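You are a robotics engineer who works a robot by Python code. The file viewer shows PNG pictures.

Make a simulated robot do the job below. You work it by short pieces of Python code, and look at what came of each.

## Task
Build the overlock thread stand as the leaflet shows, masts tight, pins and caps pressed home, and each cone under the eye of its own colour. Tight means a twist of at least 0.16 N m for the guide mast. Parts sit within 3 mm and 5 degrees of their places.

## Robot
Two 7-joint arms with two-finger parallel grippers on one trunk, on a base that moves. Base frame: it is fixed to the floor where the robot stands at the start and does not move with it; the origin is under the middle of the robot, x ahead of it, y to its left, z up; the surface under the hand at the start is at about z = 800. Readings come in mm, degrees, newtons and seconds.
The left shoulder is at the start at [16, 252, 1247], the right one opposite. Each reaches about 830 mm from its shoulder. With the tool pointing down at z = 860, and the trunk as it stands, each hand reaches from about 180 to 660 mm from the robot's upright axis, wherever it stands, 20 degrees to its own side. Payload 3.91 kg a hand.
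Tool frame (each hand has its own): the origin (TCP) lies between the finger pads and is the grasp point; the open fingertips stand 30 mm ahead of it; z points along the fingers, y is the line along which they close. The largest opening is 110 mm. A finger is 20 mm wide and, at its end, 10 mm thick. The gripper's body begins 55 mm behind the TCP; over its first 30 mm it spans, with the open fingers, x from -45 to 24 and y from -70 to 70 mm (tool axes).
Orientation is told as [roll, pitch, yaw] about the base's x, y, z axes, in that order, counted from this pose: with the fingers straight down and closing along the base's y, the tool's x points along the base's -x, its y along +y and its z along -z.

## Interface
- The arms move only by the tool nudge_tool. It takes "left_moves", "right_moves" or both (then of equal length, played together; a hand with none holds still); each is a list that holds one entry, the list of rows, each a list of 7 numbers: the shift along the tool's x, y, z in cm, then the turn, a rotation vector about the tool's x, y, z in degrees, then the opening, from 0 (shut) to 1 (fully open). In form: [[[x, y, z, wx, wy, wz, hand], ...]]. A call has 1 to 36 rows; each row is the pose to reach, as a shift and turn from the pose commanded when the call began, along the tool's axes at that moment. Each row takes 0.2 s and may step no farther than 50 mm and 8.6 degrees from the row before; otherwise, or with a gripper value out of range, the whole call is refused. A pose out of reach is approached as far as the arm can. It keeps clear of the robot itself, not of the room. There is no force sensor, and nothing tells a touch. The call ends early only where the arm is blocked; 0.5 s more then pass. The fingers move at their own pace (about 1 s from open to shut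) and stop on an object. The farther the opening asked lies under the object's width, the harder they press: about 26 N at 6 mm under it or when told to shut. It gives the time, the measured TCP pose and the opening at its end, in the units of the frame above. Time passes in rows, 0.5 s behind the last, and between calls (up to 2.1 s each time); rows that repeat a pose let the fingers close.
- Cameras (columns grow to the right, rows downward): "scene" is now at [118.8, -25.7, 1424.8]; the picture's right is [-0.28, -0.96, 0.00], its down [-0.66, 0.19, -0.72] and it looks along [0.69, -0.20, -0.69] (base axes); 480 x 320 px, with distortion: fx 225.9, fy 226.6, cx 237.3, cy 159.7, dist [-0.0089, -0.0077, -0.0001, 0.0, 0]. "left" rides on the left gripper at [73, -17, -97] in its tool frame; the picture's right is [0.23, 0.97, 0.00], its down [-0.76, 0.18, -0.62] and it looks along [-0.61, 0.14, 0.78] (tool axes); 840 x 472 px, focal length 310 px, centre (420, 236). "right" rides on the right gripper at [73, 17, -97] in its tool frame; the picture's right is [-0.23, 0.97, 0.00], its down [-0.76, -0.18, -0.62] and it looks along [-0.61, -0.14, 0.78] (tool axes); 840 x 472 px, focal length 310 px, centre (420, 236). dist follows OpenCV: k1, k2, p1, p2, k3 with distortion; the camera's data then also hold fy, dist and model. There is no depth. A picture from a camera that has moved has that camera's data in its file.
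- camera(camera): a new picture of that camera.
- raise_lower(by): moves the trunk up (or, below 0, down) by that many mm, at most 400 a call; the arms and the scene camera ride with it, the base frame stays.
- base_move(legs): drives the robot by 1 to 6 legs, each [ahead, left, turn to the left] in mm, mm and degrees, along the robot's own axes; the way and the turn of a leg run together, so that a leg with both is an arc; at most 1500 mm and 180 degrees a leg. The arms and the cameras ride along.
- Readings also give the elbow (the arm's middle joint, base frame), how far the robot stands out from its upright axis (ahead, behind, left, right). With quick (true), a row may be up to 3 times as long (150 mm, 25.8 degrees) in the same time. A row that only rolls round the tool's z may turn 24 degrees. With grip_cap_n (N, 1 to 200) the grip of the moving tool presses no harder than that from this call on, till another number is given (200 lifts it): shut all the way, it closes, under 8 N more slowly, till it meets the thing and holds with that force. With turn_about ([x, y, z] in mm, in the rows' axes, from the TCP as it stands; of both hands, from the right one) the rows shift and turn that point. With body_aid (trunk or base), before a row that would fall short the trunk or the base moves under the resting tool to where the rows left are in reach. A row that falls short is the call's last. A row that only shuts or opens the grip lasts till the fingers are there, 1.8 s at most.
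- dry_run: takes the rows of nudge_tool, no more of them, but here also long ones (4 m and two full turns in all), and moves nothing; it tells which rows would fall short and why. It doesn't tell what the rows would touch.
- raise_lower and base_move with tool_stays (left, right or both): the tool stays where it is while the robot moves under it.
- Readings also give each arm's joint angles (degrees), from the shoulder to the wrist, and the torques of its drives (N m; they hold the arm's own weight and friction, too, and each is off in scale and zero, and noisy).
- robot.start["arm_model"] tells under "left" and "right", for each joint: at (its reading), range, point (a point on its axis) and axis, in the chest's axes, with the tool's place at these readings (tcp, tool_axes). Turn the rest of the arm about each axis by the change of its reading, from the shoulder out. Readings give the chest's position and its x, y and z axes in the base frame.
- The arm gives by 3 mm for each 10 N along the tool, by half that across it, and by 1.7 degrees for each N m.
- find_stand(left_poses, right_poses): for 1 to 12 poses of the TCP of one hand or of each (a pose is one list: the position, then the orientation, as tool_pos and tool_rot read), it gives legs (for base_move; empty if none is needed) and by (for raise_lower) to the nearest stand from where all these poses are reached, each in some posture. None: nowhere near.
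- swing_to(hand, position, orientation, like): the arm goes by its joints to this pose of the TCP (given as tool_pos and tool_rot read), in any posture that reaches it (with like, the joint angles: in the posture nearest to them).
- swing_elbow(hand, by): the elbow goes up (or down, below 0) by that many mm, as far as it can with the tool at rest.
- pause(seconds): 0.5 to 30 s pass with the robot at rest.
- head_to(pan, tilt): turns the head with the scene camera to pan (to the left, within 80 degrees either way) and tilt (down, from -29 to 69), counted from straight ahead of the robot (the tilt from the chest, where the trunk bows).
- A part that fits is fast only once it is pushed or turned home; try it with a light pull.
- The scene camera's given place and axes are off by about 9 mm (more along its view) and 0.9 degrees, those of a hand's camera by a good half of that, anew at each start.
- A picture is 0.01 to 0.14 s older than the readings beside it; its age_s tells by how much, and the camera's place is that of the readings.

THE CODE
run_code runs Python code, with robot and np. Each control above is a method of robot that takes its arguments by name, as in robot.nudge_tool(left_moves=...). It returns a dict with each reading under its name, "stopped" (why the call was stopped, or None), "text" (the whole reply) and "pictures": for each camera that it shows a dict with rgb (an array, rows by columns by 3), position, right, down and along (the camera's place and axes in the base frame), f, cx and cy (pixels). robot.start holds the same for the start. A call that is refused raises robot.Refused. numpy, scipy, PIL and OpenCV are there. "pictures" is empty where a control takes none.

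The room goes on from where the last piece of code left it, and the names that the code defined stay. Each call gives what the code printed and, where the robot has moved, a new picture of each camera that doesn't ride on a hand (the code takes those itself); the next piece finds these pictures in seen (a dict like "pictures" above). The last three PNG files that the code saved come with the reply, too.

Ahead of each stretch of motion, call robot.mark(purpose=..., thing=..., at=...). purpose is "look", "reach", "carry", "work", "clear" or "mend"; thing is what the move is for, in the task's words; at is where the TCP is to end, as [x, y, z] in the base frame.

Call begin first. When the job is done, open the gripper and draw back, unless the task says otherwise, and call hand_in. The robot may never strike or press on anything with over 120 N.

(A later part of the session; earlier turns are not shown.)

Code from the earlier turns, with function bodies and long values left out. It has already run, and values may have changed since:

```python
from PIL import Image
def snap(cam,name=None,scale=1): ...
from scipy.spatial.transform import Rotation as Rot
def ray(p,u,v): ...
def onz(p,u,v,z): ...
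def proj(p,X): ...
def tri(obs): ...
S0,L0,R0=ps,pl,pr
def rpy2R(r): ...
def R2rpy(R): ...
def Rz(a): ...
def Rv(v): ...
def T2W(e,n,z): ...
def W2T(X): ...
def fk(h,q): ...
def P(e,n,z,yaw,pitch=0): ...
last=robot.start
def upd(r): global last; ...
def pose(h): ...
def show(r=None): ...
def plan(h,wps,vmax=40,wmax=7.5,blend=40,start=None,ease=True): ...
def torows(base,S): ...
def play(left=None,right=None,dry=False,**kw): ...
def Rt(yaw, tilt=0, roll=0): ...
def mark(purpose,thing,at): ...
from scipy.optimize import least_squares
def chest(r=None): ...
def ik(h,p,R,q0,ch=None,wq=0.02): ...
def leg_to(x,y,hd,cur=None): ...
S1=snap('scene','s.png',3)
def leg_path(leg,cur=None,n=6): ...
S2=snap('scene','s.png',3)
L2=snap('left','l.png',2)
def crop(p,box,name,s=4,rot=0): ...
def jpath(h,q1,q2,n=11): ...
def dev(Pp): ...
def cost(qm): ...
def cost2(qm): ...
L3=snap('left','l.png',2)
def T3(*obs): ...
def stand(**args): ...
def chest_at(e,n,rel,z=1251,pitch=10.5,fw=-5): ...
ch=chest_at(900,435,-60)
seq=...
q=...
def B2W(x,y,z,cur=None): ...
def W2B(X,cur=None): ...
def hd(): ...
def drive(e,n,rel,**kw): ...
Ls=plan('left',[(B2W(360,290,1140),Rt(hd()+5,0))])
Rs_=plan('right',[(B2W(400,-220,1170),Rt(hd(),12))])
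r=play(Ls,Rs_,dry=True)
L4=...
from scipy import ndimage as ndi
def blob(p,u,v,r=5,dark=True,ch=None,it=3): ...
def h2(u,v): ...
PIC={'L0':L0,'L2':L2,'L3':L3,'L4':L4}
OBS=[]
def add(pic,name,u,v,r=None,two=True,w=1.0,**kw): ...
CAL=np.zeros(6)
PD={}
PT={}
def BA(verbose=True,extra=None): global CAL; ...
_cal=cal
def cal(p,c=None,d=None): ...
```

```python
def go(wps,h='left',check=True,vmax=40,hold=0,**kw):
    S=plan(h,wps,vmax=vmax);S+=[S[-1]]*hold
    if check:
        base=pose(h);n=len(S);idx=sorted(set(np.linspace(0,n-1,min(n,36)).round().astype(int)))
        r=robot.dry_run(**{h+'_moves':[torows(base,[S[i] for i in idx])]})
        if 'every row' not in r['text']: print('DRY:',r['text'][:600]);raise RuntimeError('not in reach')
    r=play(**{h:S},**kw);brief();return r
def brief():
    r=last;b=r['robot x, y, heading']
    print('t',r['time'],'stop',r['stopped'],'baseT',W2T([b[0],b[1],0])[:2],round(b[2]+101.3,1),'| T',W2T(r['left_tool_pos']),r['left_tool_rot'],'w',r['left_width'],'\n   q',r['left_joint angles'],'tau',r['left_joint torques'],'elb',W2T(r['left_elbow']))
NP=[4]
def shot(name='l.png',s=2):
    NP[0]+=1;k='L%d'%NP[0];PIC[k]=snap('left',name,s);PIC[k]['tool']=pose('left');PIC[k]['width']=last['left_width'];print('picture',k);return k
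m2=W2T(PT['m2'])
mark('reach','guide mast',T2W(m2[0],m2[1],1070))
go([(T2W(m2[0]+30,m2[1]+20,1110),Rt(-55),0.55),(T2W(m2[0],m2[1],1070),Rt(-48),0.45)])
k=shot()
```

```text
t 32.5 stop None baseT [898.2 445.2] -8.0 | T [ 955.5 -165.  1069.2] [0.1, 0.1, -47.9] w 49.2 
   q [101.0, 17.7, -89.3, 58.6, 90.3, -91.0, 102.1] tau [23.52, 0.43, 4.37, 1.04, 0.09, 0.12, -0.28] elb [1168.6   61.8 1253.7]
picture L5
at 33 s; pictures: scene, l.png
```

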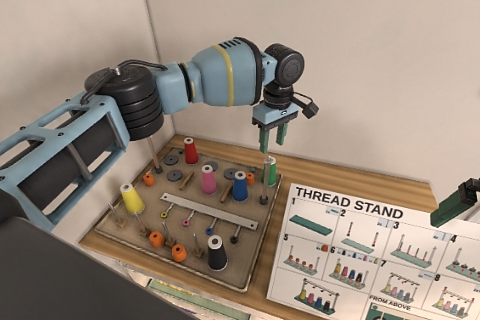

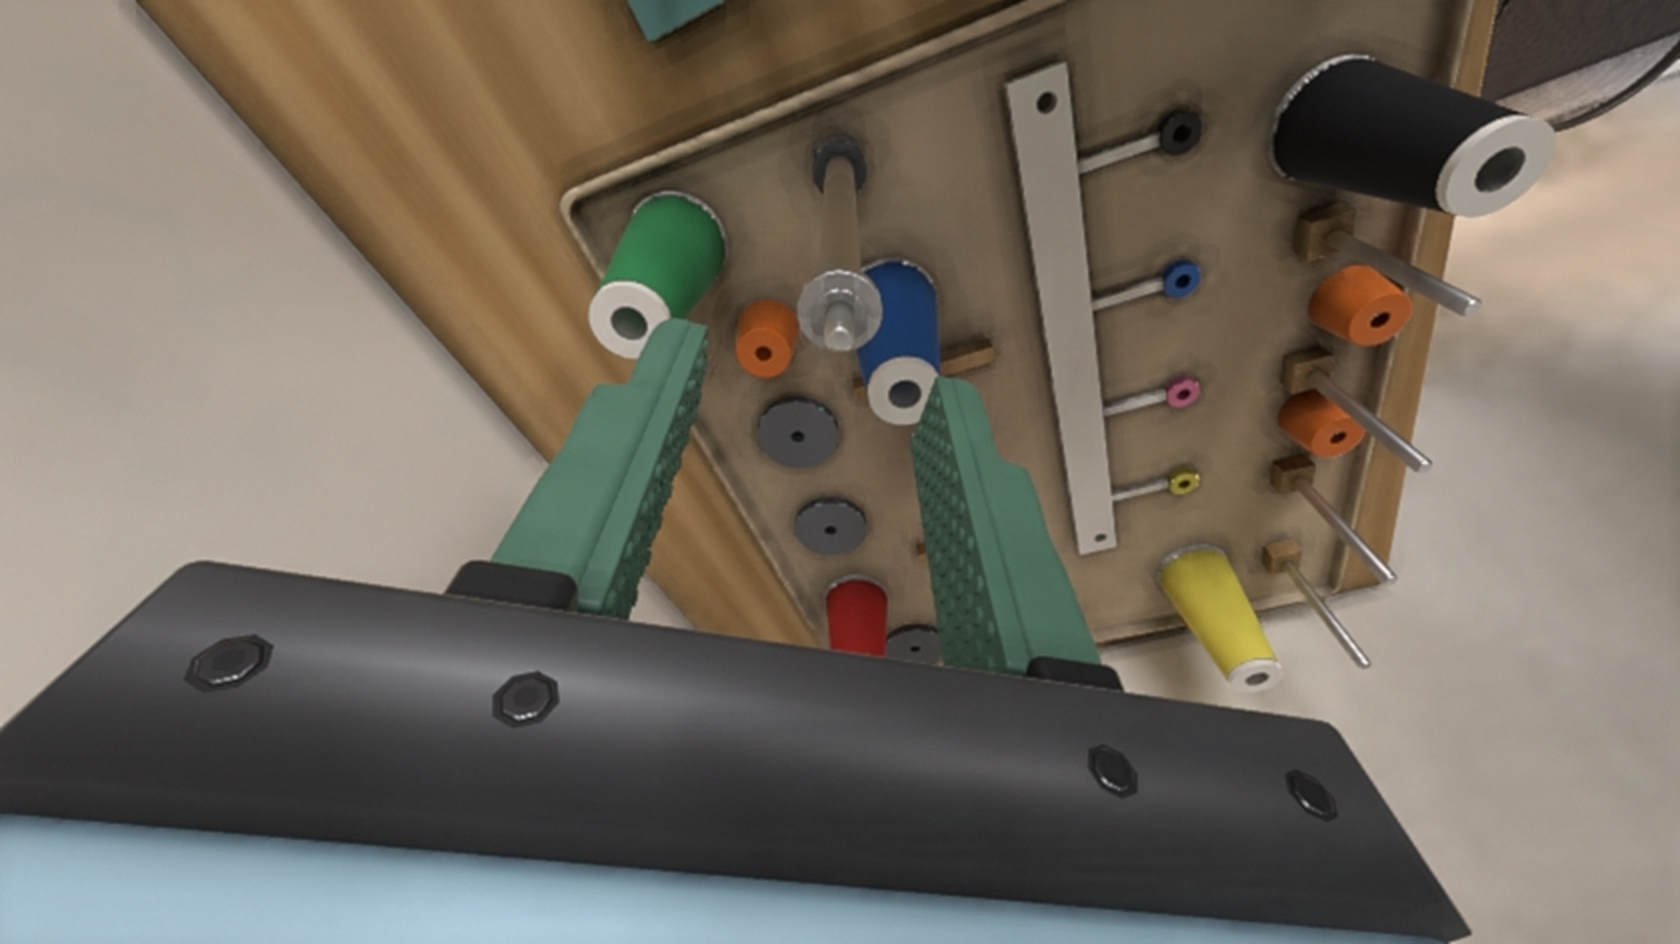

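```python
from PIL import ImageDraw
def zoom(items,name='z.png',S=520):
    """items: (pic,u,v,half[,overlays]) in 1x px; draws ticks in 1x px"""
    tiles=[]
    for it in items:
        p=PIC[it[0]] if isinstance(it[0],str) else it[0];u,v,hf=int(round(it[1])),int(round(it[2])),it[3];s=S/(2*hf)
        im=Image.fromarray(p['rgb']).crop((u-hf,v-hf,u+hf,v+hf)).resize((S,S),Image.BICUBIC);d=ImageDraw.Draw(im)
        stp=5 if hf<=25 else 10 if hf<=60 else 20
        for x in range((u-hf)//stp*stp+stp,u+hf,stp):
            X=(x-(u-hf)+.5)*s;d.line([X,0,X,8],fill='yellow');d.text((X-8,9),str(x),fill='yellow')
        for y in range((v-hf)//stp*stp+stp,v+hf,stp):
            Y=(y-(v-hf)+.5)*s;d.line([0,Y,8,Y],fill='yellow');d.text((10,Y-5),str(y),fill='yellow')
        for j,ov in enumerate(it[4] if len(it)>4 else []):
            col=['red','cyan','lime','magenta','yellow'][j%5]
            for x,y in np.atleast_2d(ov):
                X=(x-(u-hf)+.5)*s;Y=(y-(v-hf)+.5)*s;d.ellipse([X-1.3,Y-1.3,X+1.3,Y+1.3],fill=col)
        if isinstance(it[0],str): d.text((S-30,S-14),it[0],fill='white')
        tiles.append(im)
    nc=min(3,len(tiles));nr=(len(tiles)+nc-1)//nc;o=Image.new('RGB',(nc*S,nr*S))
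    for i,t in enumerate(tiles): o.paste(t,(i%nc*S,i//nc*S))
    o.save(name)
for a in [('black',1500,168,16),('blue',905,393,11),('green',628,322,12),('yellow',1255,678,8),('barR',1046,102,8),('barL',1100,537,4),('hA',1380,319,7),('hB',1338,437,6),('hD',763,353,7),('d4',797,436,5),('d3',830,530,4),('d1',915,649,4),('eyeY',1184,483,4),('eyeP',1183,393,5)]: add('L5',*a)
for n,u,v in [('p1',1470,305),('p2',1422,463),('p3',1388,575),('p4',1364,662)]: add('L5',n,u,v,w=.4)
OBS[:]=[o for o in OBS if o[1]!='m2']
BA()
zoom([('L5',420,155,30),('L5',420,82,22),('L4',222,282,22),('L2',483,233,20),('L3',805,397,22),('L4',284,193,20)])
```

```text
CAL [3.63, -1.04, 5.16, 0.03, 0.17, -0.23] sd [1.21, 1.36, 1.62, 0.14, 0.11, 0.1] rms 2.82
H3 [ 663.7 -139.8  818.7] sd [1.2 0.9 2.5] n 2 res 0.0
barL [1286.1  -80.1  812.4] sd [1.1 1.1 2.4] n 4 res 0.2
barR [974.5 -59.  812.6] sd [1.  0.9 2.2] n 3 res 0.1
black [1040.    71.4  910. ] sd [0.9 0.8 2. ] n 4 res 0.2
blue [1044.5 -165.2  910.6] sd [0.9 0.9 2.3] n 3 res 1.0
d1 [1335.  -210.5  793.3] sd [10.8 15.3 10.1] n 4 res 24.7
d2 [1367.1 -263.3  810.7] sd [1.6 2.2 3. ] n 3 res 0.3
d3 [1195.4 -271.   813.2] sd [1.1 1.3 2.7] n 2 res 0.2
d4 [1105.3 -255.9  813.7] sd [1.  1.2 2.7] n 2 res 0.0
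eyeP [1174.7  -10.1  812.6] sd [1.  0.9 2.2] n 3 res 0.1
eyeY [1254.6  -15.7  812.6] sd [1.  1.  2.3] n 4 res 0.2
green [ 963.5 -263.3  910.8] sd [0.9 1.2 2.5] n 2 res 0.1
hA [1147.4   86.2  836.8] sd [1.  0.9 2.1] n 4 res 0.2
hB [1227.6   69.6  837. ] sd [1.  0.9 2.1] n 4 res 0.1
m1 [1384.1 -194.3 1007.1] sd [10.1 11.7  4.2] n 2 res 0.2
p1 [1096.4   69.6  912.1] sd [1.  0.8 2. ] n 4 res 0.8
p2 [1186.8   63.6  910.7] sd [1.  0.9 2.1] n 4 res 0.5
p3 [1277.3   57.4  910.7] sd [1.2 1.  2.3] n 3 res 1.4
p4 [1366.6   51.2  911.2] sd [1.7 1.1 2.5] n 2 res 0.4
pink [1157.2 -162.1  909.7] sd [0.9 1.2 2.4] n 3 res 0.1
red [1284.7 -288.   908.5] sd [1.2 1.9 2.8] n 3 res 0.2
yellow [1360.9  -15.   909.7] sd [1.2 1.  2.3] n 3 res 0.1
{'L0': [-0.0, -0.02, 0.01, -0.01, -0.0, -0.0], 'L2': [-0.13, -0.05, 0.2, -0.07, -0.06, -0.05], 'L3': [0.19, 0.08, 0.03, 0.08, 0.01, -0.04], 'L4': [0.0, -0.08, 0.08, -0.15, -0.05, 0.04], 'L5': [-0.06, 0.07, -0.35, 0.03, 0.13, 0.1]}
at 33 s; pictures: z.png
```

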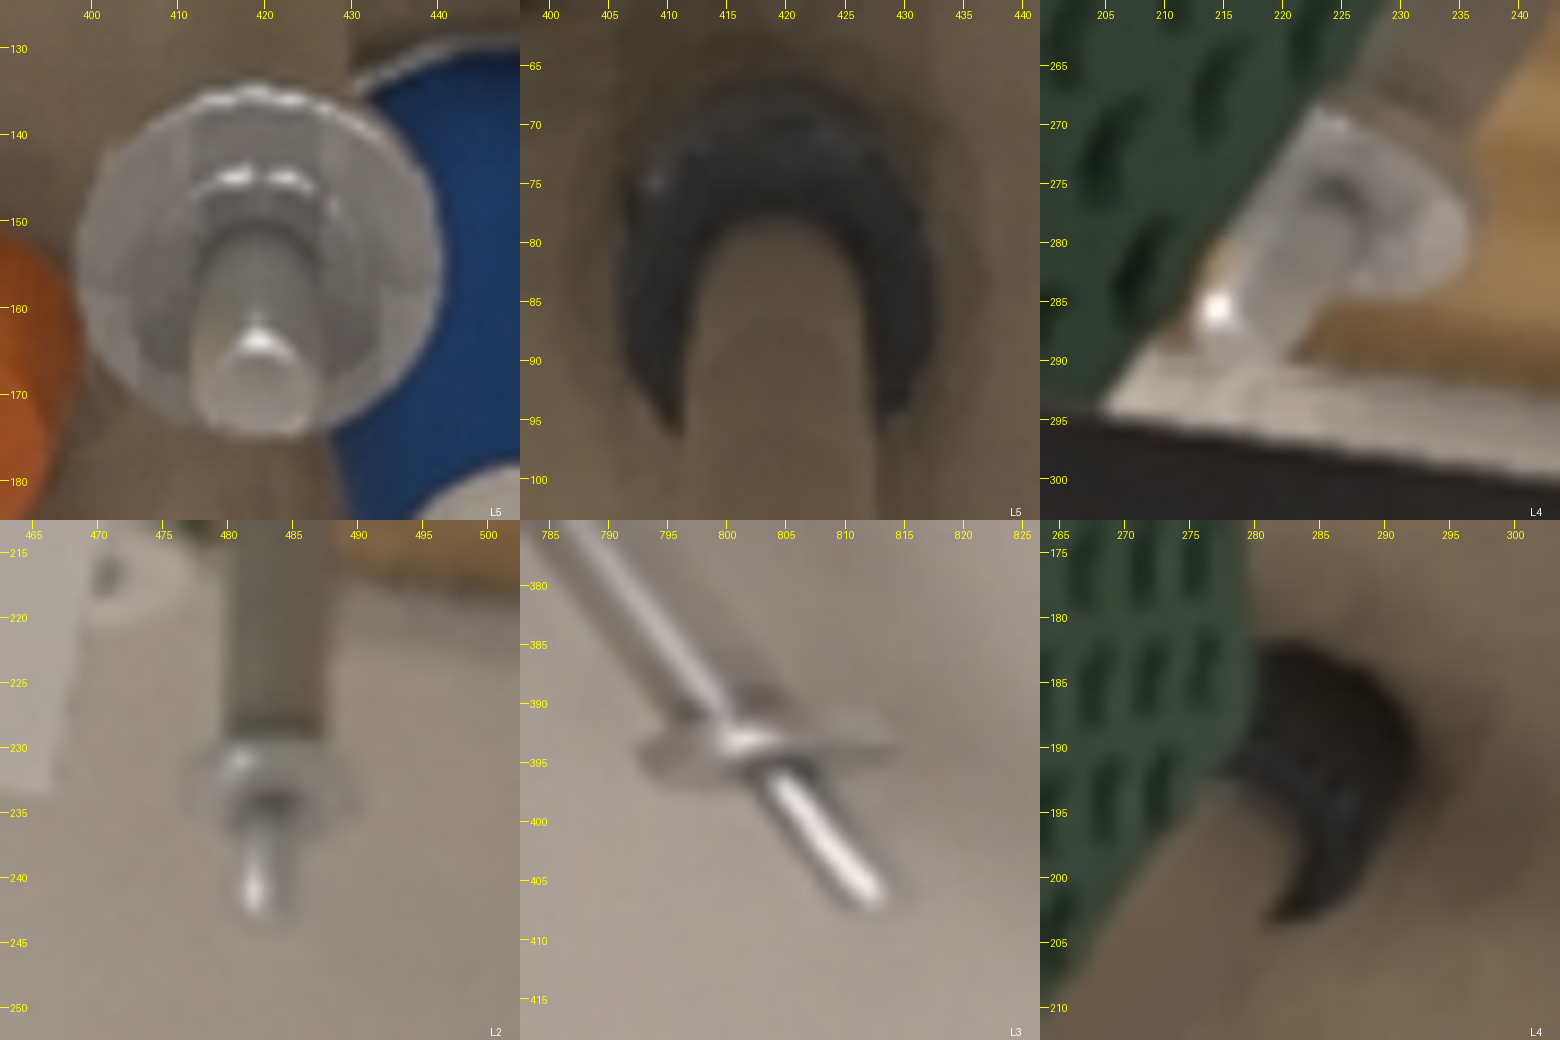

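```python
OBS[:]=[o for o in OBS if (o[0],o[1])!=('L5','d1')];add('L5','d2',915,649,4)
for a in [('L5','m2',419.3,169.3),('L4','m2',215.8,288.5),('L2','m2',482.7,241.8),('L5','m2c',419.5,155.5),('L4','m2c',226.5,277.3),('L2','m2c',483.4,233.6)]: add(*a,two=False,w=.6)
BA(['m2','m2c','d1','d2','blue','barR'])
def CP(k): return cal(PIC[k],None,PD.get(k))
def circ(k,c,r,n=36,R=np.eye(3)):
    p=CP(k);return np.array([proj(p,np.array(c)+R@[r*np.cos(a),r*np.sin(a),0]) for a in np.linspace(0,2*np.pi,n,endpoint=False)])
def toolof(k):
    p=PIC[k];return p['tool']
def tproj(k,X):
    t,R=toolof(k);return proj(cal(PIC[k]),t+R@np.array(X,float))
c=PT['m2c'];f=lambda z:np.array([c[0],c[1],z])
PIC['L4']['tool']=(np.array([1117.6,-173.9,1140.3]),rpy2R([-0.1,0.2,-103.9]))
def fing(k,w): return np.array([tproj(k,[x,s*w/2,z]) for s in(-1,1) for x,z in [(x,30) for x in np.linspace(-10,10,7)]+[(10,z) for z in np.linspace(-30,30,13)]+[(-10,z) for z in np.linspace(-30,30,13)]])
zoom([('L5',420,155,30,[circ('L5',c,12),circ('L5',PT['m2'],4,16)]),('L5',420,82,22,[circ('L5',f(805),14),circ('L5',f(827),14),circ('L5',f(827),7.5)]),('L4',284,193,20,[circ('L4',f(805),14),circ('L4',f(827),14)]),('L5',410,210,90,[fing('L5',49.2)]),('L4',260,180,60,[fing('L4',109.9)]),('L4',540,235,60,[fing('L4',109.9)])])
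```

```text
CAL [4.64, -1.35, 5.19, 0.01, 0.18, -0.25] sd [1.06, 1.31, 1.57, 0.13, 0.1, 0.1] rms 0.29
barR [975.2 -58.1 812.7] sd [0.9 0.8 2.1] n 3 res 0.1
blue [1045.1 -164.4  910.4] sd [0.8 0.8 2.2] n 3 res 1.3
d1 [1310.1 -184.6  812.7] sd [1.2 1.5 2.6] n 3 res 0.1
d2 [1365.6 -259.4  812.8] sd [1.4 1.5 2.7] n 4 res 0.4
m2 [ 961.1 -161.9 1011.9] sd [0.9 0.8 2.1] n 3 res 1.7
m2c [ 961.9 -162.4  993.4] sd [0.9 0.9 2.2] n 3 res 1.1
at 33 s; pictures: z.png
```

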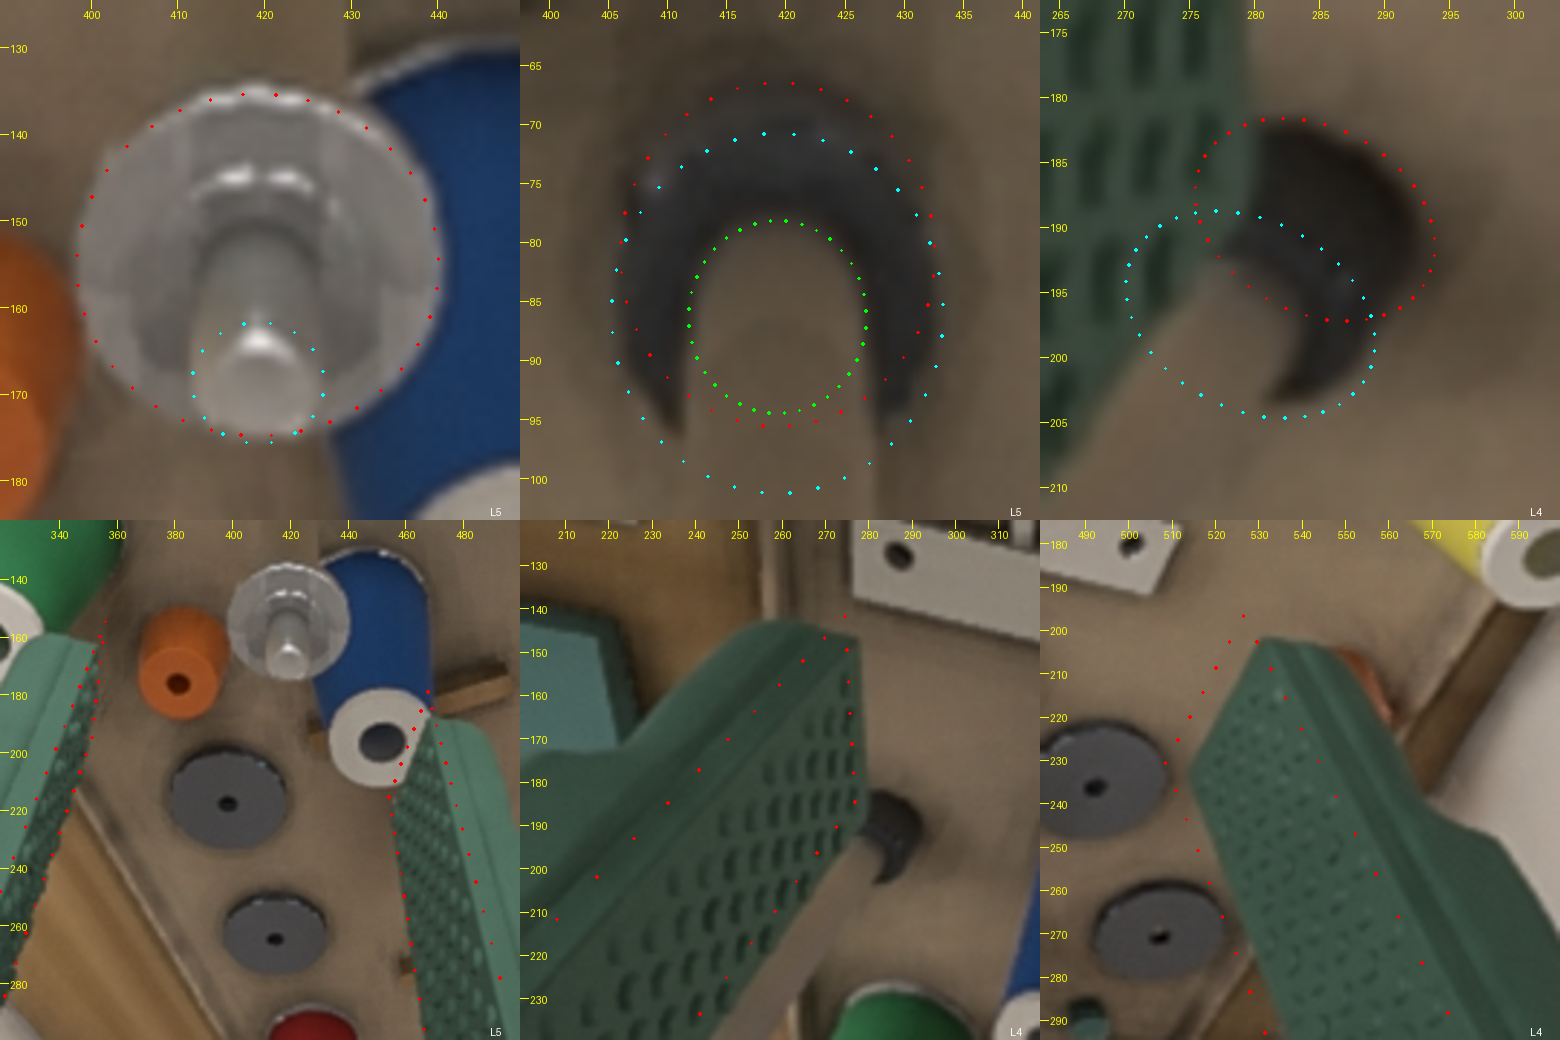

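```python
p=PIC['L5'];t,R=p['tool'];MB=R.T@np.array([p['right'],p['down'],p['along']]).T;MP=R.T@(p['position']-t);print(np.round(MB,4).tolist(),MP)
U,_,Vt=np.linalg.svd(MB);MB=U@Vt
def camtool(c=None):
    return cal(dict(position=MP,right=MB[:,0],down=MB[:,1],along=MB[:,2],f=309.6,cx=420,cy=236),c)
zoom([('L4',278,148,12),('L4',279,187,12),('L4',531,203,12),('L4',515,233,12),('L5',352,163,12),('L5',469,190,12)],S=420)
```

```text
[[0.2264, -0.7635, -0.6047], [0.974, 0.1782, 0.1399], [0.001, -0.6208, 0.784]] [ 69.7 -16.1 -97.6]
at 33 s; pictures: z.png
```

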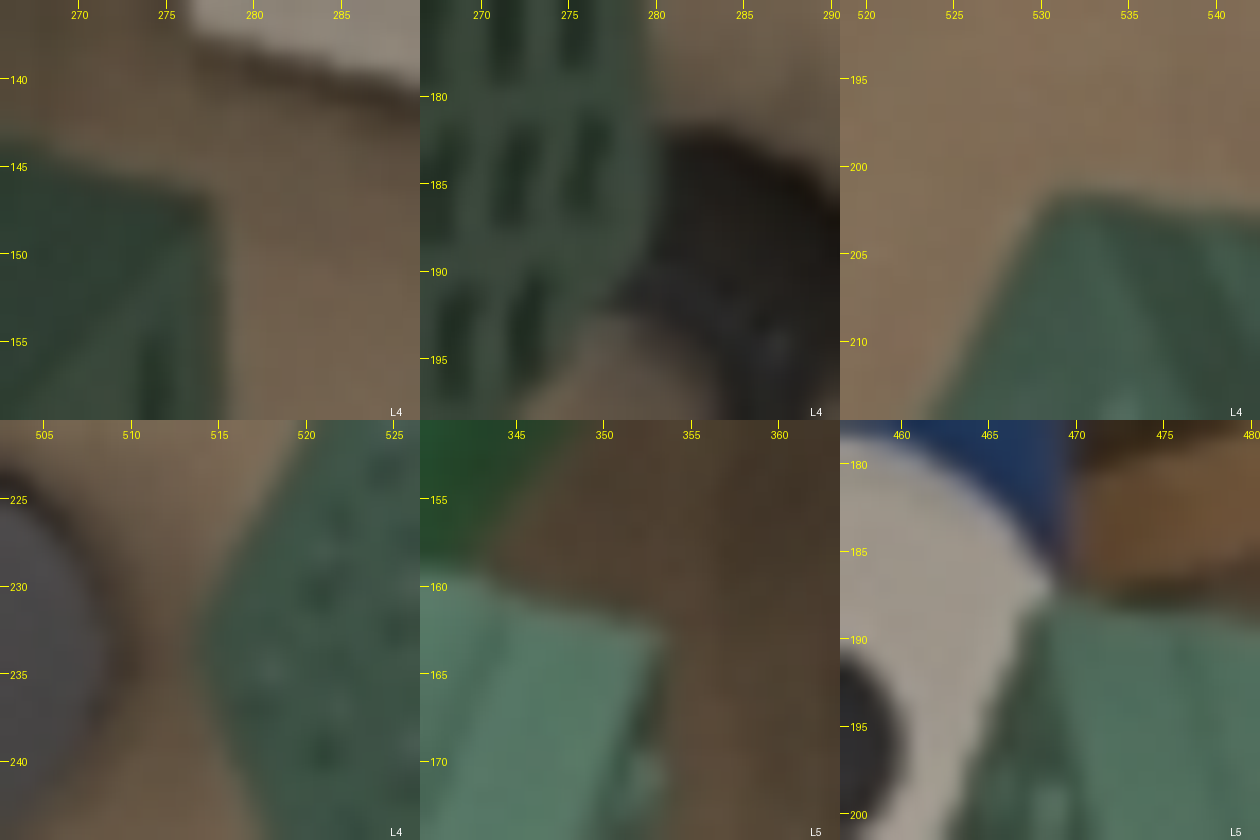

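```python
r=robot.camera(camera='left');print(r['text']);p=r['pictures']['left'];print(p['position'],PIC['L5']['position'])
t=np.array(r.get('left_tool_pos',last['left_tool_pos']));R=rpy2R(r.get('left_tool_rot',last['left_tool_rot']))
print(R.T@(p['position']-t))
print(last['left_tool_pos'],last['left_tool_rot'],last['time'])
t=np.array(robot.start['left_tool_pos']);R=rpy2R(robot.start['left_tool_rot']);print(R.T@(L0['position']-t))
t,R=PIC['L4']['tool'];print(R.T@(L4['position']-t))
```

```text
taken
[ 846.  -308.3 1166.9] [ 846.  -308.3 1166.9]
[ 69.7 -16.1 -97.6]
[904.7, -349.0, 1069.2] [0.1, 0.1, -47.9] 32.5
[ 73.7 -17.7 -97.8]
[ 71.4 -14.5 -95.8]
at 33 s; pictures: none, as the robot has not moved
```

```python
r=robot.dry_run(left_moves=[[[0,0,0,0,0,0,0.45]]]);print(r.keys())
r=upd(robot.pause(seconds=0.5));brief();print(r['left_tool_pos'],r['robot x, y, heading'],r['chest position'])
p=robot.camera(camera='left')['pictures']['left'];t,R=pose('left');print(p['position'],R.T@(p['position']-t))
```

```text
dict_keys(['stopped', 'text', 'every row is in reach', 'pictures'])
t 33.0 stop None baseT [898.2 445.2] -8.0 | T [ 955.5 -165.  1069.4] [0.1, 0.0, -47.9] w 49.2 
   q [101.0, 17.6, -89.4, 58.6, 90.3, -91.1, 102.1] tau [23.01, 0.63, 4.38, 0.63, 0.23, 0.22, -0.22] elb [1168.6   61.8 1253.7]
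[904.7, -349.0, 1069.4] [968.0, 260.6, -109.3] [963.1, 263.9, 1252.6]
[ 845.8 -308.2 1167. ] [ 69.8 -16.2 -97.6]
at 33 s; pictures: scene
```

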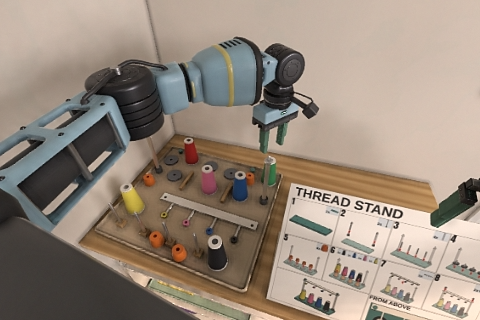

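```python
for k,t,rp in [('L0',[432.6,-4.3,1147.0],[0.1,0,0.1]),('L2',[827.5,24.3,1172.6],[0.2,-28,-104]),('L3',[764.1,51.3,1088.4],[-0.1,-8.1,-109.9]),('L4',[1117.6,-173.9,1140.3],[-0.1,0.2,-103.9]),('L5',[904.7,-349,1069.2],[0.1,0.1,-47.9])]:
    p=PIC[k];R=rpy2R(rp);B=np.array([p['right'],p['down'],p['along']]).T
    d=p['position']-t
    print(k,'tool',R.T@d,'world diff',d-R@[73,-17,-97],'rot',np.round(Rot.from_matrix(R.T@B@MB.T).as_rotvec(degrees=True),2).tolist())
for h in('left','right'):
    cp,C=chest();a,B,_,_=fk(h,last[h+'_joint angles']);print(C@a+cp,last[h+'_tool_pos'])
p=robot.camera(camera='right')['pictures']['right'];t,R=pose('right');print(R.T@(p['position']-t),p['position']-t-R@[73,17,-97])
for p,cp,C in [(S0,np.array(robot.start['chest position']),np.array(robot.start['chest axes']).T),(S1,np.array([148.6,500.5,1252.0]),Rz(-25.4)@Rv([0,10.5,0])),(S2,np.array([810.3,504.8,1251.6]),Rz(-103.7)@Rv([0,10.5,0]))]: print(C.T@(p['position']-cp))
```

```text
L0 tool [ 73.7 -17.7 -97.8] world diff [-0.7 -0.7  0.8] rot [-0.05, -0.11, -0.04]
L2 tool [ 72.6 -15.5 -96.6] world diff [ 1.3 -0.9 -0.1] rot [-0.03, -0.05, -0.22]
L3 tool [ 73.1 -16.6 -97.8] world diff [0.5 0.1 0.8] rot [-0.1, -0.16, -0.01]
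L4 tool [ 71.4 -14.5 -95.8] world diff [ 2.1 -2.2 -1.2] rot [-0.09, -0.13, -0.1]
L5 tool [ 69.7 -16.1 -97.6] world diff [ 2.9 -1.8  0.6] rot [-0.0, 0.0, -0.0]
[ 905.  -347.6 1068.9] [904.7, -349.0, 1069.4]
[ 624.8  -46.3 1165.7] [624.1, -47.1, 1166.2]
[ 75.   17.8 -97.1] [ 1.4  1.6 -0.3]
[ 88.  -25.5 194.4]
[ 87.6 -26.3 193.4]
[ 86.1 -25.1 193.5]
at 33 s; pictures: none, as the robot has not moved
```

```python
TOOLS={'L0':([432.6,-4.3,1147.0],[0.1,0,0.1]),'L2':([827.5,24.3,1172.6],[0.2,-28,-104]),'L3':([764.1,51.3,1088.4],[-0.1,-8.1,-109.9]),'L4':([1117.6,-173.9,1140.3],[-0.1,0.2,-103.9]),'L5':([904.7,-349,1069.3],[0.1,0.05,-47.9])}
MP=np.array([73.,-17,-97])
for k,(t,rp) in TOOLS.items():
    PIC[k]['tool']=(np.array(t),rpy2R(rp));PIC[k].setdefault('given',(PIC[k]['position'].copy(),np.array([PIC[k]['right'],PIC[k]['down'],PIC[k]['along']]).T))
def setsrc(k,wp=1.0,wr=0.5):
    p=PIC[k];t,R=p['tool'];g,B=p['given']
    p['position']=wp*(t+R@MP)+(1-wp)*g
    B2=Rot.from_matrix([R@MB,B]).mean([wr+1e-9,1-wr+1e-9]).as_matrix();p['right'],p['down'],p['along']=B2.T
FO=[(0,-1,109.9,277.8,146.8),(0,1,109.9,530.6,201.3),(0,-1,49.2,353.6,162.4),(0,1,49.2,467.5,187.8),(1,-1,109.9,280.3,187),(1,1,109.9,513.4,232.6)]
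def fingfit(c):
    ct=camtool(c);A=[];b=[]
    for j,s,w,u,v in FO:
        o,d=ray(ct,u,v);M=np.eye(3)-np.outer(d,d);J=np.zeros((3,5));J[0,2*j]=1;J[2,2*j+1]=1;J[1,4]=s
        A.append(M@J);b.append(M@(o-np.array([0,s*w/2,0])))
    A=np.vstack(A);b=np.concatenate(b);x=np.linalg.lstsq(A,b,rcond=None)[0]
    return x,A@x-b
def extra(c,X):
    x,r=fingfit(c);return np.r_[r/0.35,(x[0]+x[2])/1.0,(x[1]-x[3])/1.0,(x[1]-29)/2.5,x[4]/0.7]
OBS[:]=[o for o in OBS if (o[0],o[1])!=('L5','blue')]
import types
for wp in (0,0.5,1):
    for k in TOOLS: setsrc(k,wp)
    print('wp',wp);BA(['m2','m2c','barR','barL'],extra);print(fingfit(CAL)[0],np.abs(fingfit(CAL)[1]).max().round(2));print({k:np.round(PD[k],2).tolist() for k in TOOLS})
```

```text
wp 0
CAL [5.03, -0.86, 5.14, -0.04, 0.27, -0.23] sd [0.27, 0.96, 1.26, 0.12, 0.09, 0.08] rms 0.27
barL [1287.4  -78.6  813.7] sd [1.  0.9 1.9] n 4 res 0.2
barR [976.  -57.7 813.4] sd [0.6 0.7 1.7] n 3 res 0.1
m2 [ 961.7 -161.7 1012.2] sd [0.5 0.6 1.7] n 3 res 1.5
m2c [ 962.6 -162.1  993.7] sd [0.6 0.6 1.8] n 3 res 1.0
[ 9.9 28.4 -9.1 28.6  0.7] 0.22
{'L0': [-0.01, -0.11, 0.06, -0.04, -0.01, -0.02], 'L2': [0.08, -0.07, 0.18, -0.05, -0.01, 0.02], 'L3': [0.17, 0.08, -0.06, 0.02, -0.0, 0.01], 'L4': [-0.07, 0.09, 0.24, -0.05, -0.04, -0.0], 'L5': [-0.17, 0.0, -0.45, 0.03, 0.1, 0.0]}
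wp 0.5
CAL [4.88, -0.44, 5.19, -0.02, 0.31, -0.19] sd [0.27, 0.96, 1.26, 0.12, 0.08, 0.08] rms 0.26
barL [1286.1  -77.8  814.7] sd [1.  0.9 1.9] n 4 res 0.2
barR [975.1 -57.  814.3] sd [0.6 0.7 1.7] n 3 res 0.2
m2 [ 960.5 -161.  1012.6] sd [0.5 0.6 1.7] n 3 res 1.5
m2c [ 961.4 -161.4  994.2] sd [0.5 0.6 1.7] n 3 res 1.0
[ 9.7 28.  -9.4 28.2  0.6] 0.23
{'L0': [-0.01, -0.14, 0.07, -0.06, -0.01, -0.03], 'L2': [-0.01, -0.06, 0.16, -0.04, 0.0, 0.0], 'L3': [0.15, 0.23, -0.04, 0.03, -0.01, 0.01], 'L4': [-0.12, -0.06, 0.04, -0.04, -0.03, -0.0], 'L5': [-0.0, 0.04, -0.23, 0.03, 0.04, 0.01]}
wp 1
CAL [4.75, 0.0, 5.2, 0.0, 0.34, -0.15] sd [0.27, 0.97, 1.27, 0.12, 0.09, 0.08] rms 0.26
barL [1284.8  -77.1  815.8] sd [1.  0.9 1.9] n 4 res 0.2
barR [974.1 -56.2 815.1] sd [0.6 0.7 1.7] n 3 res 0.2
m2 [ 959.4 -160.4 1013.1] sd [0.5 0.6 1.7] n 3 res 1.5
m2c [ 960.3 -160.7  994.7] sd [0.5 0.6 1.8] n 3 res 1.0
[ 9.5 27.5 -9.6 27.8  0.5] 0.24
{'L0': [-0.02, -0.17, 0.09, -0.07, -0.01, -0.03], 'L2': [-0.11, -0.05, 0.13, -0.03, 0.01, -0.01], 'L3': [0.13, 0.4, -0.02, 0.05, -0.02, 0.01], 'L4': [-0.18, -0.21, -0.17, -0.03, -0.02, -0.01], 'L5': [0.18, 0.07, -0.03, 0.03, -0.01, 0.02]}
at 33 s; pictures: none, as the robot has not moved
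```

```python
def shot(name='l.png',s=2):
    NP[0]+=1;k='L%d'%NP[0];p=PIC[k]=snap('left',name,s);p['tool']=pose('left');p['width']=last['left_width'];p['q']=last['left_joint angles']
    p['given']=(p['position'].copy(),np.array([p['right'],p['down'],p['along']]).T);setsrc(k,1.0)
    print('picture',k,'given-derived',p['given'][0]-p['position']);return k
def W(mm): return mm/110
c=(PT['m2']+PT['m2c'])/2-PD['L5'][:3];c[2]=990
mark('reach','guide mast',c)
go([(c+[0,0,45],Rt(-48),W(44)),(c,Rt(-48),W(40),25)])
go([(c,Rt(-48),0.0)])
k=shot()
```

```text
t 34.5 stop None baseT [898.2 445.2] -8.0 | T [ 959.3 -160.9  989.6] [-0.2, -0.2, -48.0] w 39.4 
   q [93.6, 18.2, -90.5, 59.4, 85.6, -84.5, 102.6] tau [22.68, 0.69, 4.35, 1.02, 0.14, 0.29, -0.23] elb [1171.    62.7 1208.4]
t 35.3 stop None baseT [898.2 445.2] -8.0 | T [ 960.4 -159.5  990.7] [0.0, 0.2, -47.8] w 23.0 
   q [94.6, 18.4, -91.9, 59.7, 87.3, -84.0, 102.6] tau [22.29, 0.85, 4.58, 0.82, 0.26, 0.09, -0.26] elb [1173.9   61.  1218.3]
picture L6 given-derived [ 0.5 -0.7  1.8]
at 35 s; pictures: scene, l.png
```

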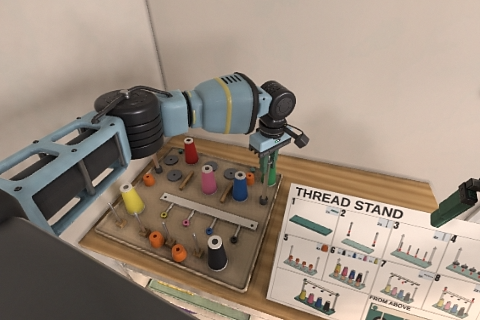

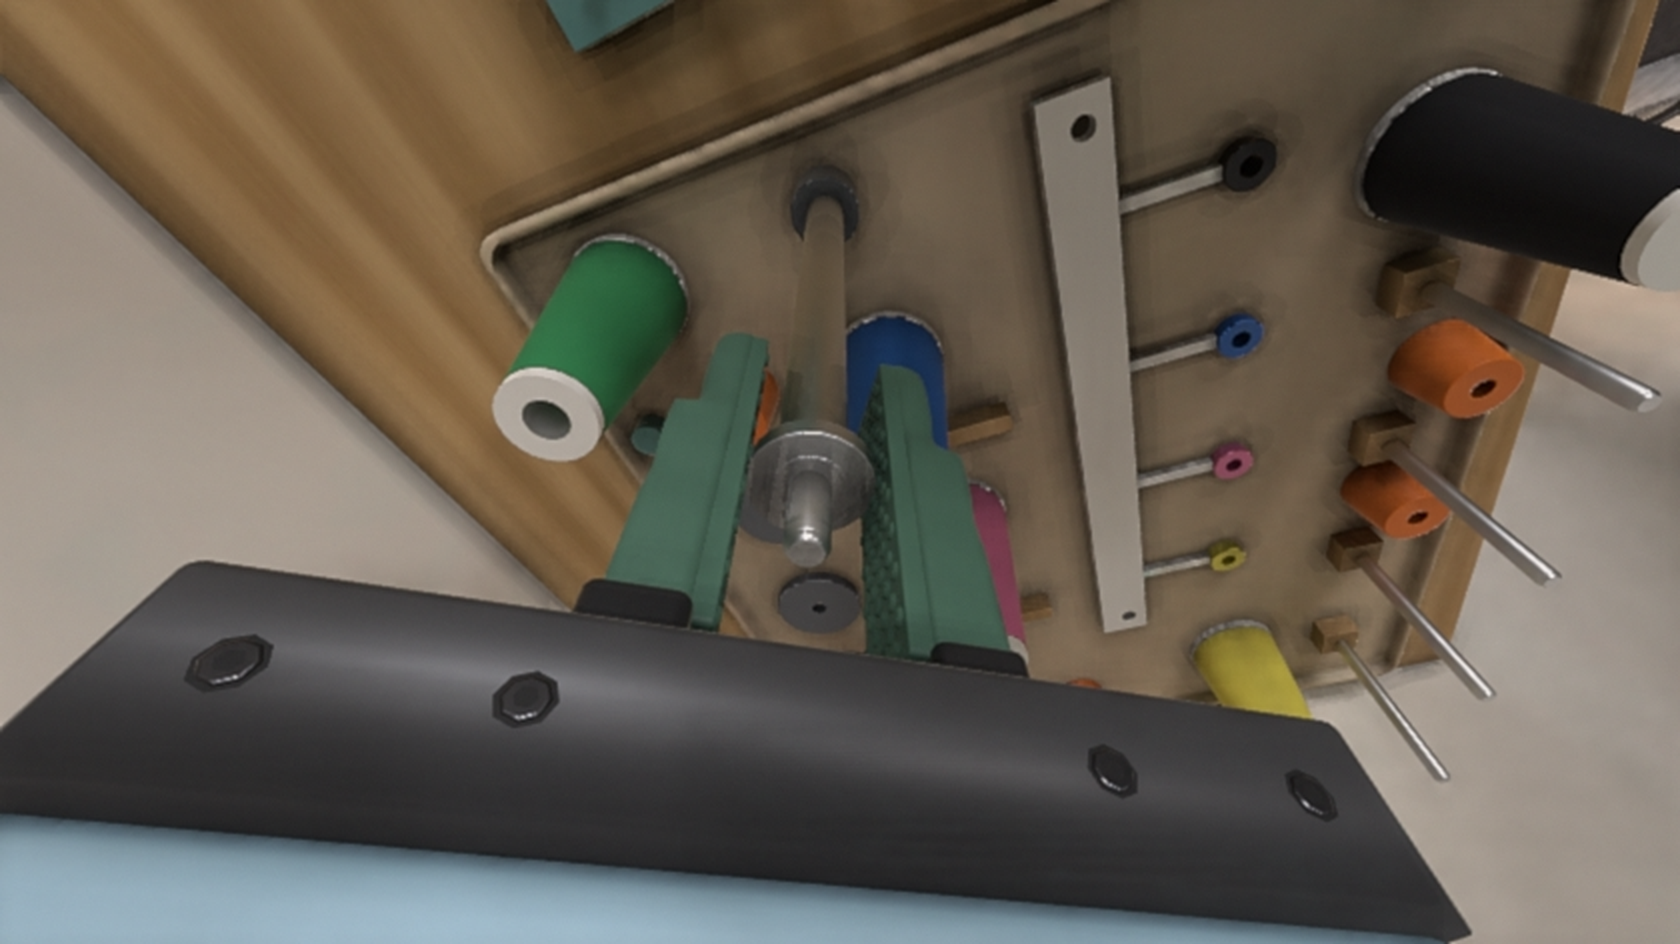

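```python
def auto(k,names,rad=None,**kw):
    """measure known dark holes in picture k near their predicted places"""
    RAD=dict(black=7,blue=7,pink=7,yellow=7,green=7,red=7,barL=4.5,barR=4.5,hA=4,hB=4,hC=4,hD=4,d1=3.5,d2=3.5,d3=3.5,d4=3.5,eyeY=3,eyeP=3,H1=3.5,H2=3.5,H3=3.5,H4=3.5)
    p=cal(PIC[k])
    for n in names:
        u,v=proj(p,PT[n]);dist=(PT[n]-p['position'])@p['along']
        if not(6<u<834 and 6<v<466): print('out',n);continue
        add(k,n,u,v,max(2.5,1.65*RAD[n]*310/dist),two=False,**kw)
def BA(verbose=True,extra=extra,st=0.6,sr=0.1):
    global CAL
    names=sorted({o[1] for o in OBS if sum(k[1]==o[1] for k in OBS)>1});pics=sorted({o[0] for o in OBS})
    ob=[o for o in OBS if o[1] in names]
    X0=[tri([(cal(PIC[o[0]]),o[2],o[3]) for o in ob if o[1]==n])[0] for n in names]
    ni=np.array([names.index(o[1]) for o in ob]);pi=np.array([pics.index(o[0]) for o in ob]);uv=np.array([o[2:4] for o in ob]);w=np.array([o[4] for o in ob])
    B0=np.array([np.array([PIC[k]['right'],PIC[k]['down'],PIC[k]['along']]).T for k in pics]);P0=np.array([PIC[k]['position'] for k in pics]);npc=len(pics)
    def f(x,raw=False):
        c=x[:6];D=x[6:6+6*npc].reshape(-1,6);X=x[6+6*npc:].reshape(-1,3)
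        Ps=P0+B0@c[:3]+D[:,:3];Bs=Rot.from_rotvec(D[:,3:],degrees=True).as_matrix()@B0@Rv(c[3:])
        Y=np.einsum('nji,nj->ni',Bs[pi],X[ni]-Ps[pi]);r=Y[:,:2]/Y[:,2:]*309.6+[419.5,235.5]-uv
        if raw: return r
        return np.r_[(r*w[:,None]/0.25).ravel(),c[:3]/5,c[3:]/0.5,(D[:,:3]/st).ravel(),(D[:,3:]/sr).ravel(),extra(c,dict(zip(names,X))) if extra else []]
    s=least_squares(f,np.r_[CAL,np.ravel([PD.get(k,np.zeros(6)) for k in pics]),np.ravel(X0)],loss='soft_l1',f_scale=2,max_nfev=25)
    CAL=s.x[:6];X=s.x[6+6*npc:].reshape(-1,3);r=f(s.x,True)
    PD.update({k:s.x[6+6*i:12+6*i] for i,k in enumerate(pics)})
    sd=np.sqrt(np.diag(np.linalg.inv(s.jac.T@s.jac)));PT.update(dict(zip(names,X)))
    print('CAL',np.round(CAL,2).tolist(),'sd',np.round(sd[:6],2).tolist(),'rms',round(float(np.sqrt((r**2).mean())),2))
    print('bad',[(o[0],o[1],np.round(x,1).tolist()) for o,x in zip(ob,r) if np.abs(x).max()*o[4]>0.7])
    for i,n in enumerate(names):
        if verbose is True or (verbose and n in verbose): print(n,W2T(X[i]),'sd',sd[6+6*npc+3*i:][:3],'n',(ni==i).sum(),'res',round(float(np.abs(r[ni==i]).max()),1))
    kk=sorted(pics,key=lambda k:int(k[1:]))[-3:];print({k:np.round(PD[k],2).tolist() for k in kk})
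_ex=extra;_fc={}
def extra(c,X):
    key=c.tobytes()
    if key not in _fc: _fc.clear();_fc[key]=_ex(c,X)
    return _fc[key]
BA.__defaults__=(True,extra,0.6,0.1)
auto('L6',['green','barR','barL','hA','hB','d3','eyeY','eyeP'])
BA(['green','barR','barL','eyeY','eyeP','H3','m2c'])
def onz_k(k,n,z):
    o=[o for o in OBS if o[:2]==(k,n)][0];return W2T(onz(CP(k),o[2],o[3],z))
for z in(818,821,824): print(z,[onz_k('L4',n,z)[:2] for n in('H1','H2','H3')],[onz_k('L0',n,z)[:2] for n in('H3','H4')])
zoom([('L6',404,250,45),('L6',412,103,25)])
```

```text
CAL [4.75, -0.25, 5.15, -0.04, 0.34, -0.16] sd [0.28, 1.07, 1.39, 0.11, 0.09, 0.09] rms 0.25
bad [('L2', 'm2', [0.2, 1.5])]
H3 [ 663.5 -137.   818.9] sd [1.2 0.7 2.1] n 2 res 0.1
barL [1285.   -77.1  815.5] sd [1.  0.9 1.9] n 5 res 0.2
barR [974.3 -56.3 814.8] sd [0.6 0.6 1.7] n 4 res 0.2
eyeP [1174.    -7.5  815.4] sd [0.8 0.8 1.8] n 4 res 0.1
eyeY [1253.4  -12.9  815.8] sd [0.9 0.8 1.8] n 5 res 0.1
green [ 963.  -260.1  911.6] sd [0.6 0.9 1.9] n 3 res 0.1
m2c [ 960.5 -160.6  994.6] sd [0.6 0.6 1.8] n 3 res 1.0
{'L4': [-0.2, -0.29, -0.38, -0.02, -0.04, 0.01], 'L5': [0.63, -0.0, -0.19, 0.03, 0.03, 0.03], 'L6': [-0.39, 0.08, 0.32, -0.0, -0.07, -0.01]}
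818 [array([ 822.7, -139.5]), array([ 742.5, -138.6]), array([ 662.5, -137.6])] [array([ 664.1, -137.3]), array([ 584.2, -136.5])]
821 [array([ 824.8, -137.7]), array([ 745.3, -136.8]), array([ 665.8, -135.8])] [array([ 661.9, -135.9]), array([ 582.6, -135.2])]
824 [array([ 827. , -135.8]), array([ 748. , -134.9]), array([ 669.1, -133.9])] [array([ 659.7, -134.6]), array([ 581. , -133.8])]
at 35 s; pictures: z.png
```

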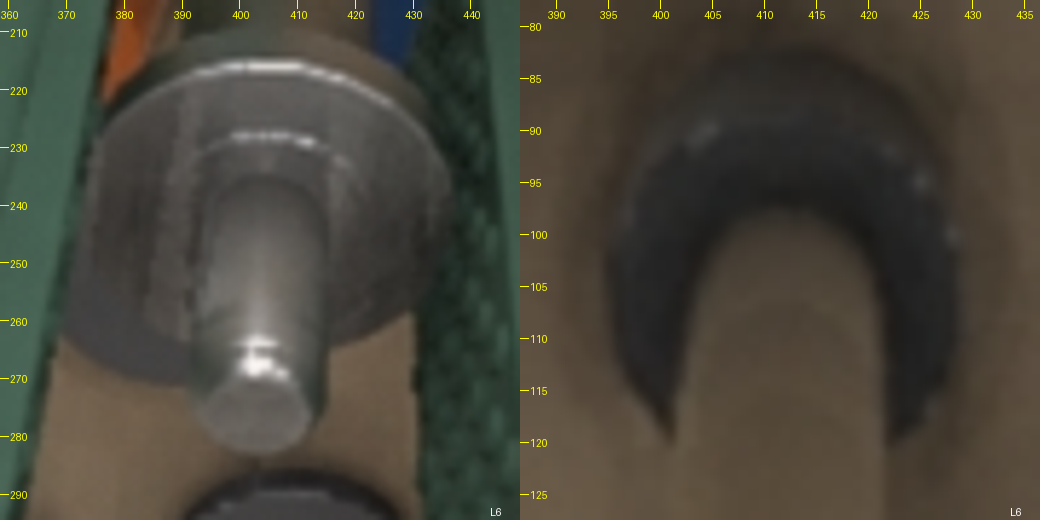

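```python
mark('carry','guide mast',T2W(859,-201,1010))
go([(T2W(960,-161,1020),Rt(-48),0,25),(T2W(958,-185,1050),Rt(-41),0,25)])
drive(898,436,-14.5);brief()
k=shot()
```

```text
t 37.5 stop None baseT [898.2 445.2] -8.0 | T [ 958.8 -184.4 1051.4] [0.1, 0.1, -41.4] w 23.0 
   q [99.2, 14.5, -88.9, 50.3, 88.7, -90.0, 103.5] tau [23.71, 0.59, 4.43, 0.48, 0.23, 0.13, -0.27] elb [1151.9   59.7 1241.9]
t 38.8 stop None baseT [892.4 434.2] -13.8 | T [ 888.5 -197.  1050.5] [0.1, 0.1, -47.8] w 23.0 
   q [99.2, 14.5, -88.9, 50.2, 88.7, -90.0, 103.4] tau [23.76, 0.98, 4.11, 0.7, 0.19, 0.08, -0.3] elb [1103.1   23.  1241.9]
picture L7 given-derived [ 1.1 -0.5  1.1]
at 39 s; pictures: scene, l.png
```

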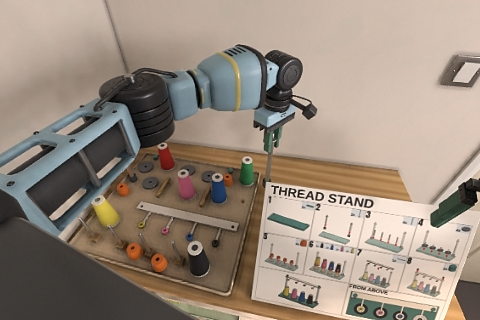

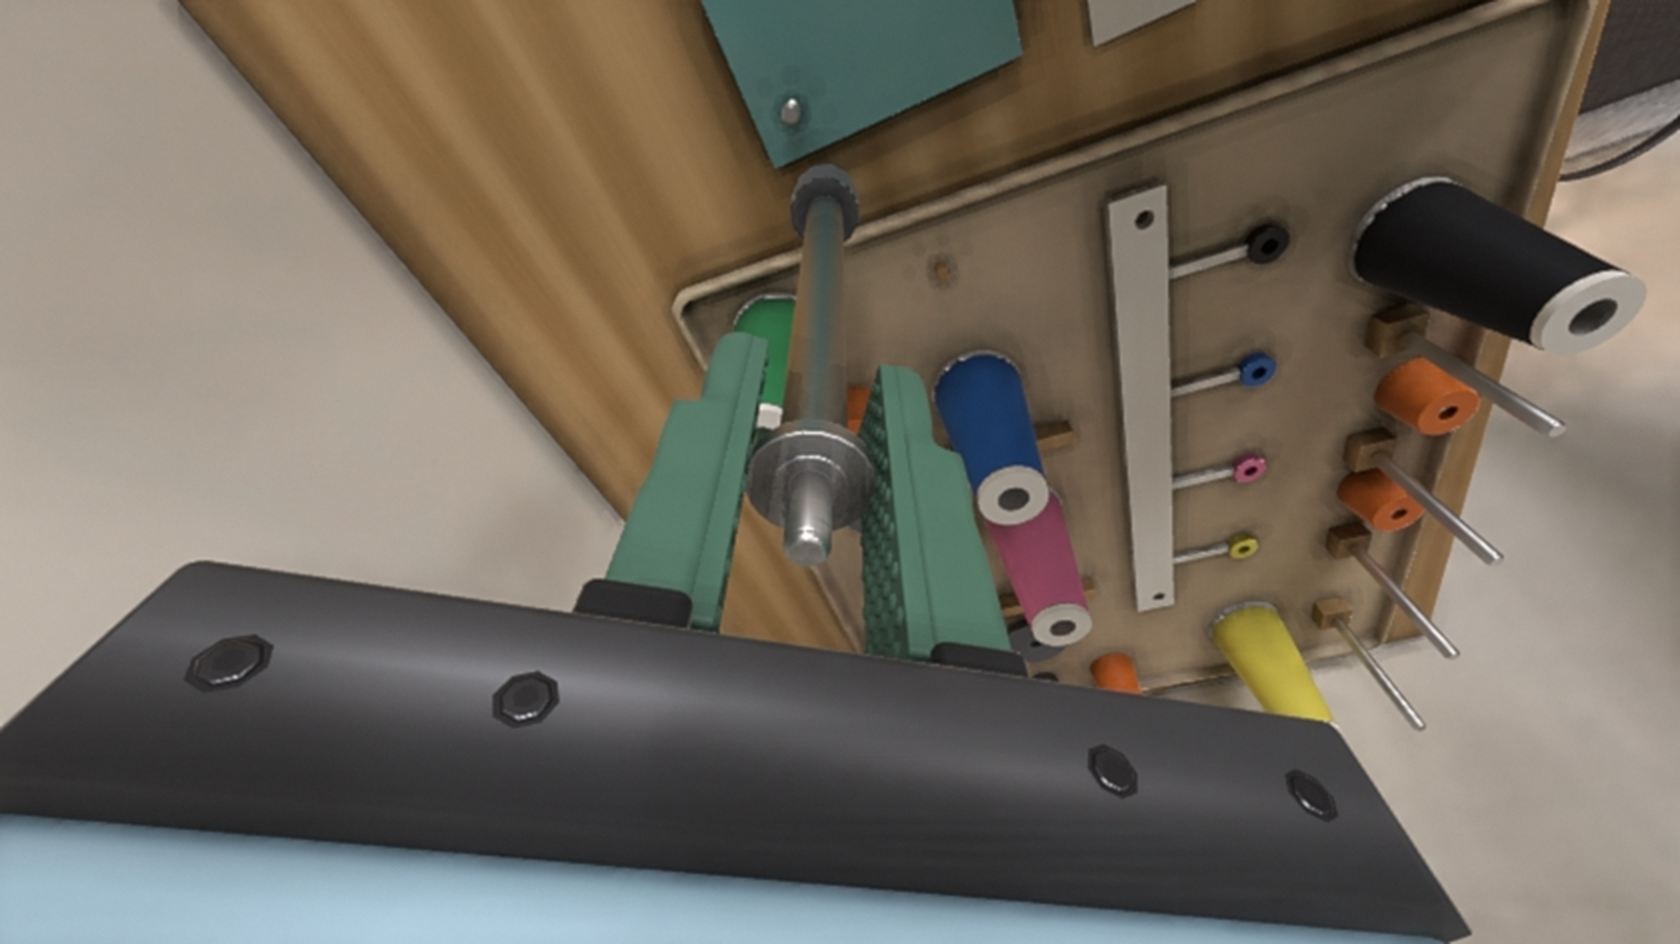

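```python
auto('L7',['black','blue','pink','barR','barL','hA','hB','eyeY','eyeP'])
BA(['barR'])
sL=T2W(858.8,-201.4,819)
def up(c,z): return np.array([c[0],c[1],z])
def intool(k,X):
    t,R=PIC[k]['tool'];d=PD.get(k,np.zeros(6));return (Rv(d[3:])@R).T@(np.array(X)-t-d[:3])
def fromtool(k,X):
    t,R=PIC[k]['tool'];d=PD.get(k,np.zeros(6));return t+d[:3]+Rv(d[3:])@R@np.array(X,float)
def tcirc(c,r,n=36):
    ct=camtool();return np.array([proj(ct,np.array(c)+[r*np.cos(a),r*np.sin(a),0]) for a in np.linspace(0,2*np.pi,n,endpoint=False)])
ft=intool('L6',up(PT['m2c'],807));print('foot in tool',ft,intool('L6',PT['m2c']))
ov=[tcirc(ft,14),tcirc(ft-[0,0,22],14),tcirc(ft-[0,0,22],7.5)]
sR=T2W(546.8,-197.6,819)
zoom([('L6',412,103,25,ov),('L7',412,103,25,ov),('L7',395,55,14,[circ('L7',sL,5),circ('L7',sL+[0,0,14],5)]),('L0',157,61,14,[circ('L0',sR,5),circ('L0',sR+[0,0,14],5)]),(R0,502,101,14),('L7',470,135,14,[circ('L7',up(PT['m2c'],807),4)])])
```

```text
moved L7 blue -4.5 -1.9
CAL [4.83, -0.25, 5.41, 0.0, 0.32, -0.18] sd [0.27, 1.05, 1.37, 0.1, 0.09, 0.08] rms 0.26
bad [('L2', 'blue', [-1.1, -0.5]), ('L2', 'm2', [0.3, 1.6])]
barR [974.2 -56.4 814.4] sd [0.5 0.6 1.6] n 5 res 0.2
{'L5': [0.62, -0.06, -0.27, 0.03, 0.03, 0.01], 'L6': [-0.4, 0.08, 0.25, -0.0, -0.06, -0.03], 'L7': [0.0, 0.16, 0.18, -0.03, -0.01, 0.06]}
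foot in tool [ -1.7  -0.8 183.9] [-1.2 -0.6 -3.2]
at 39 s; pictures: z.png
```

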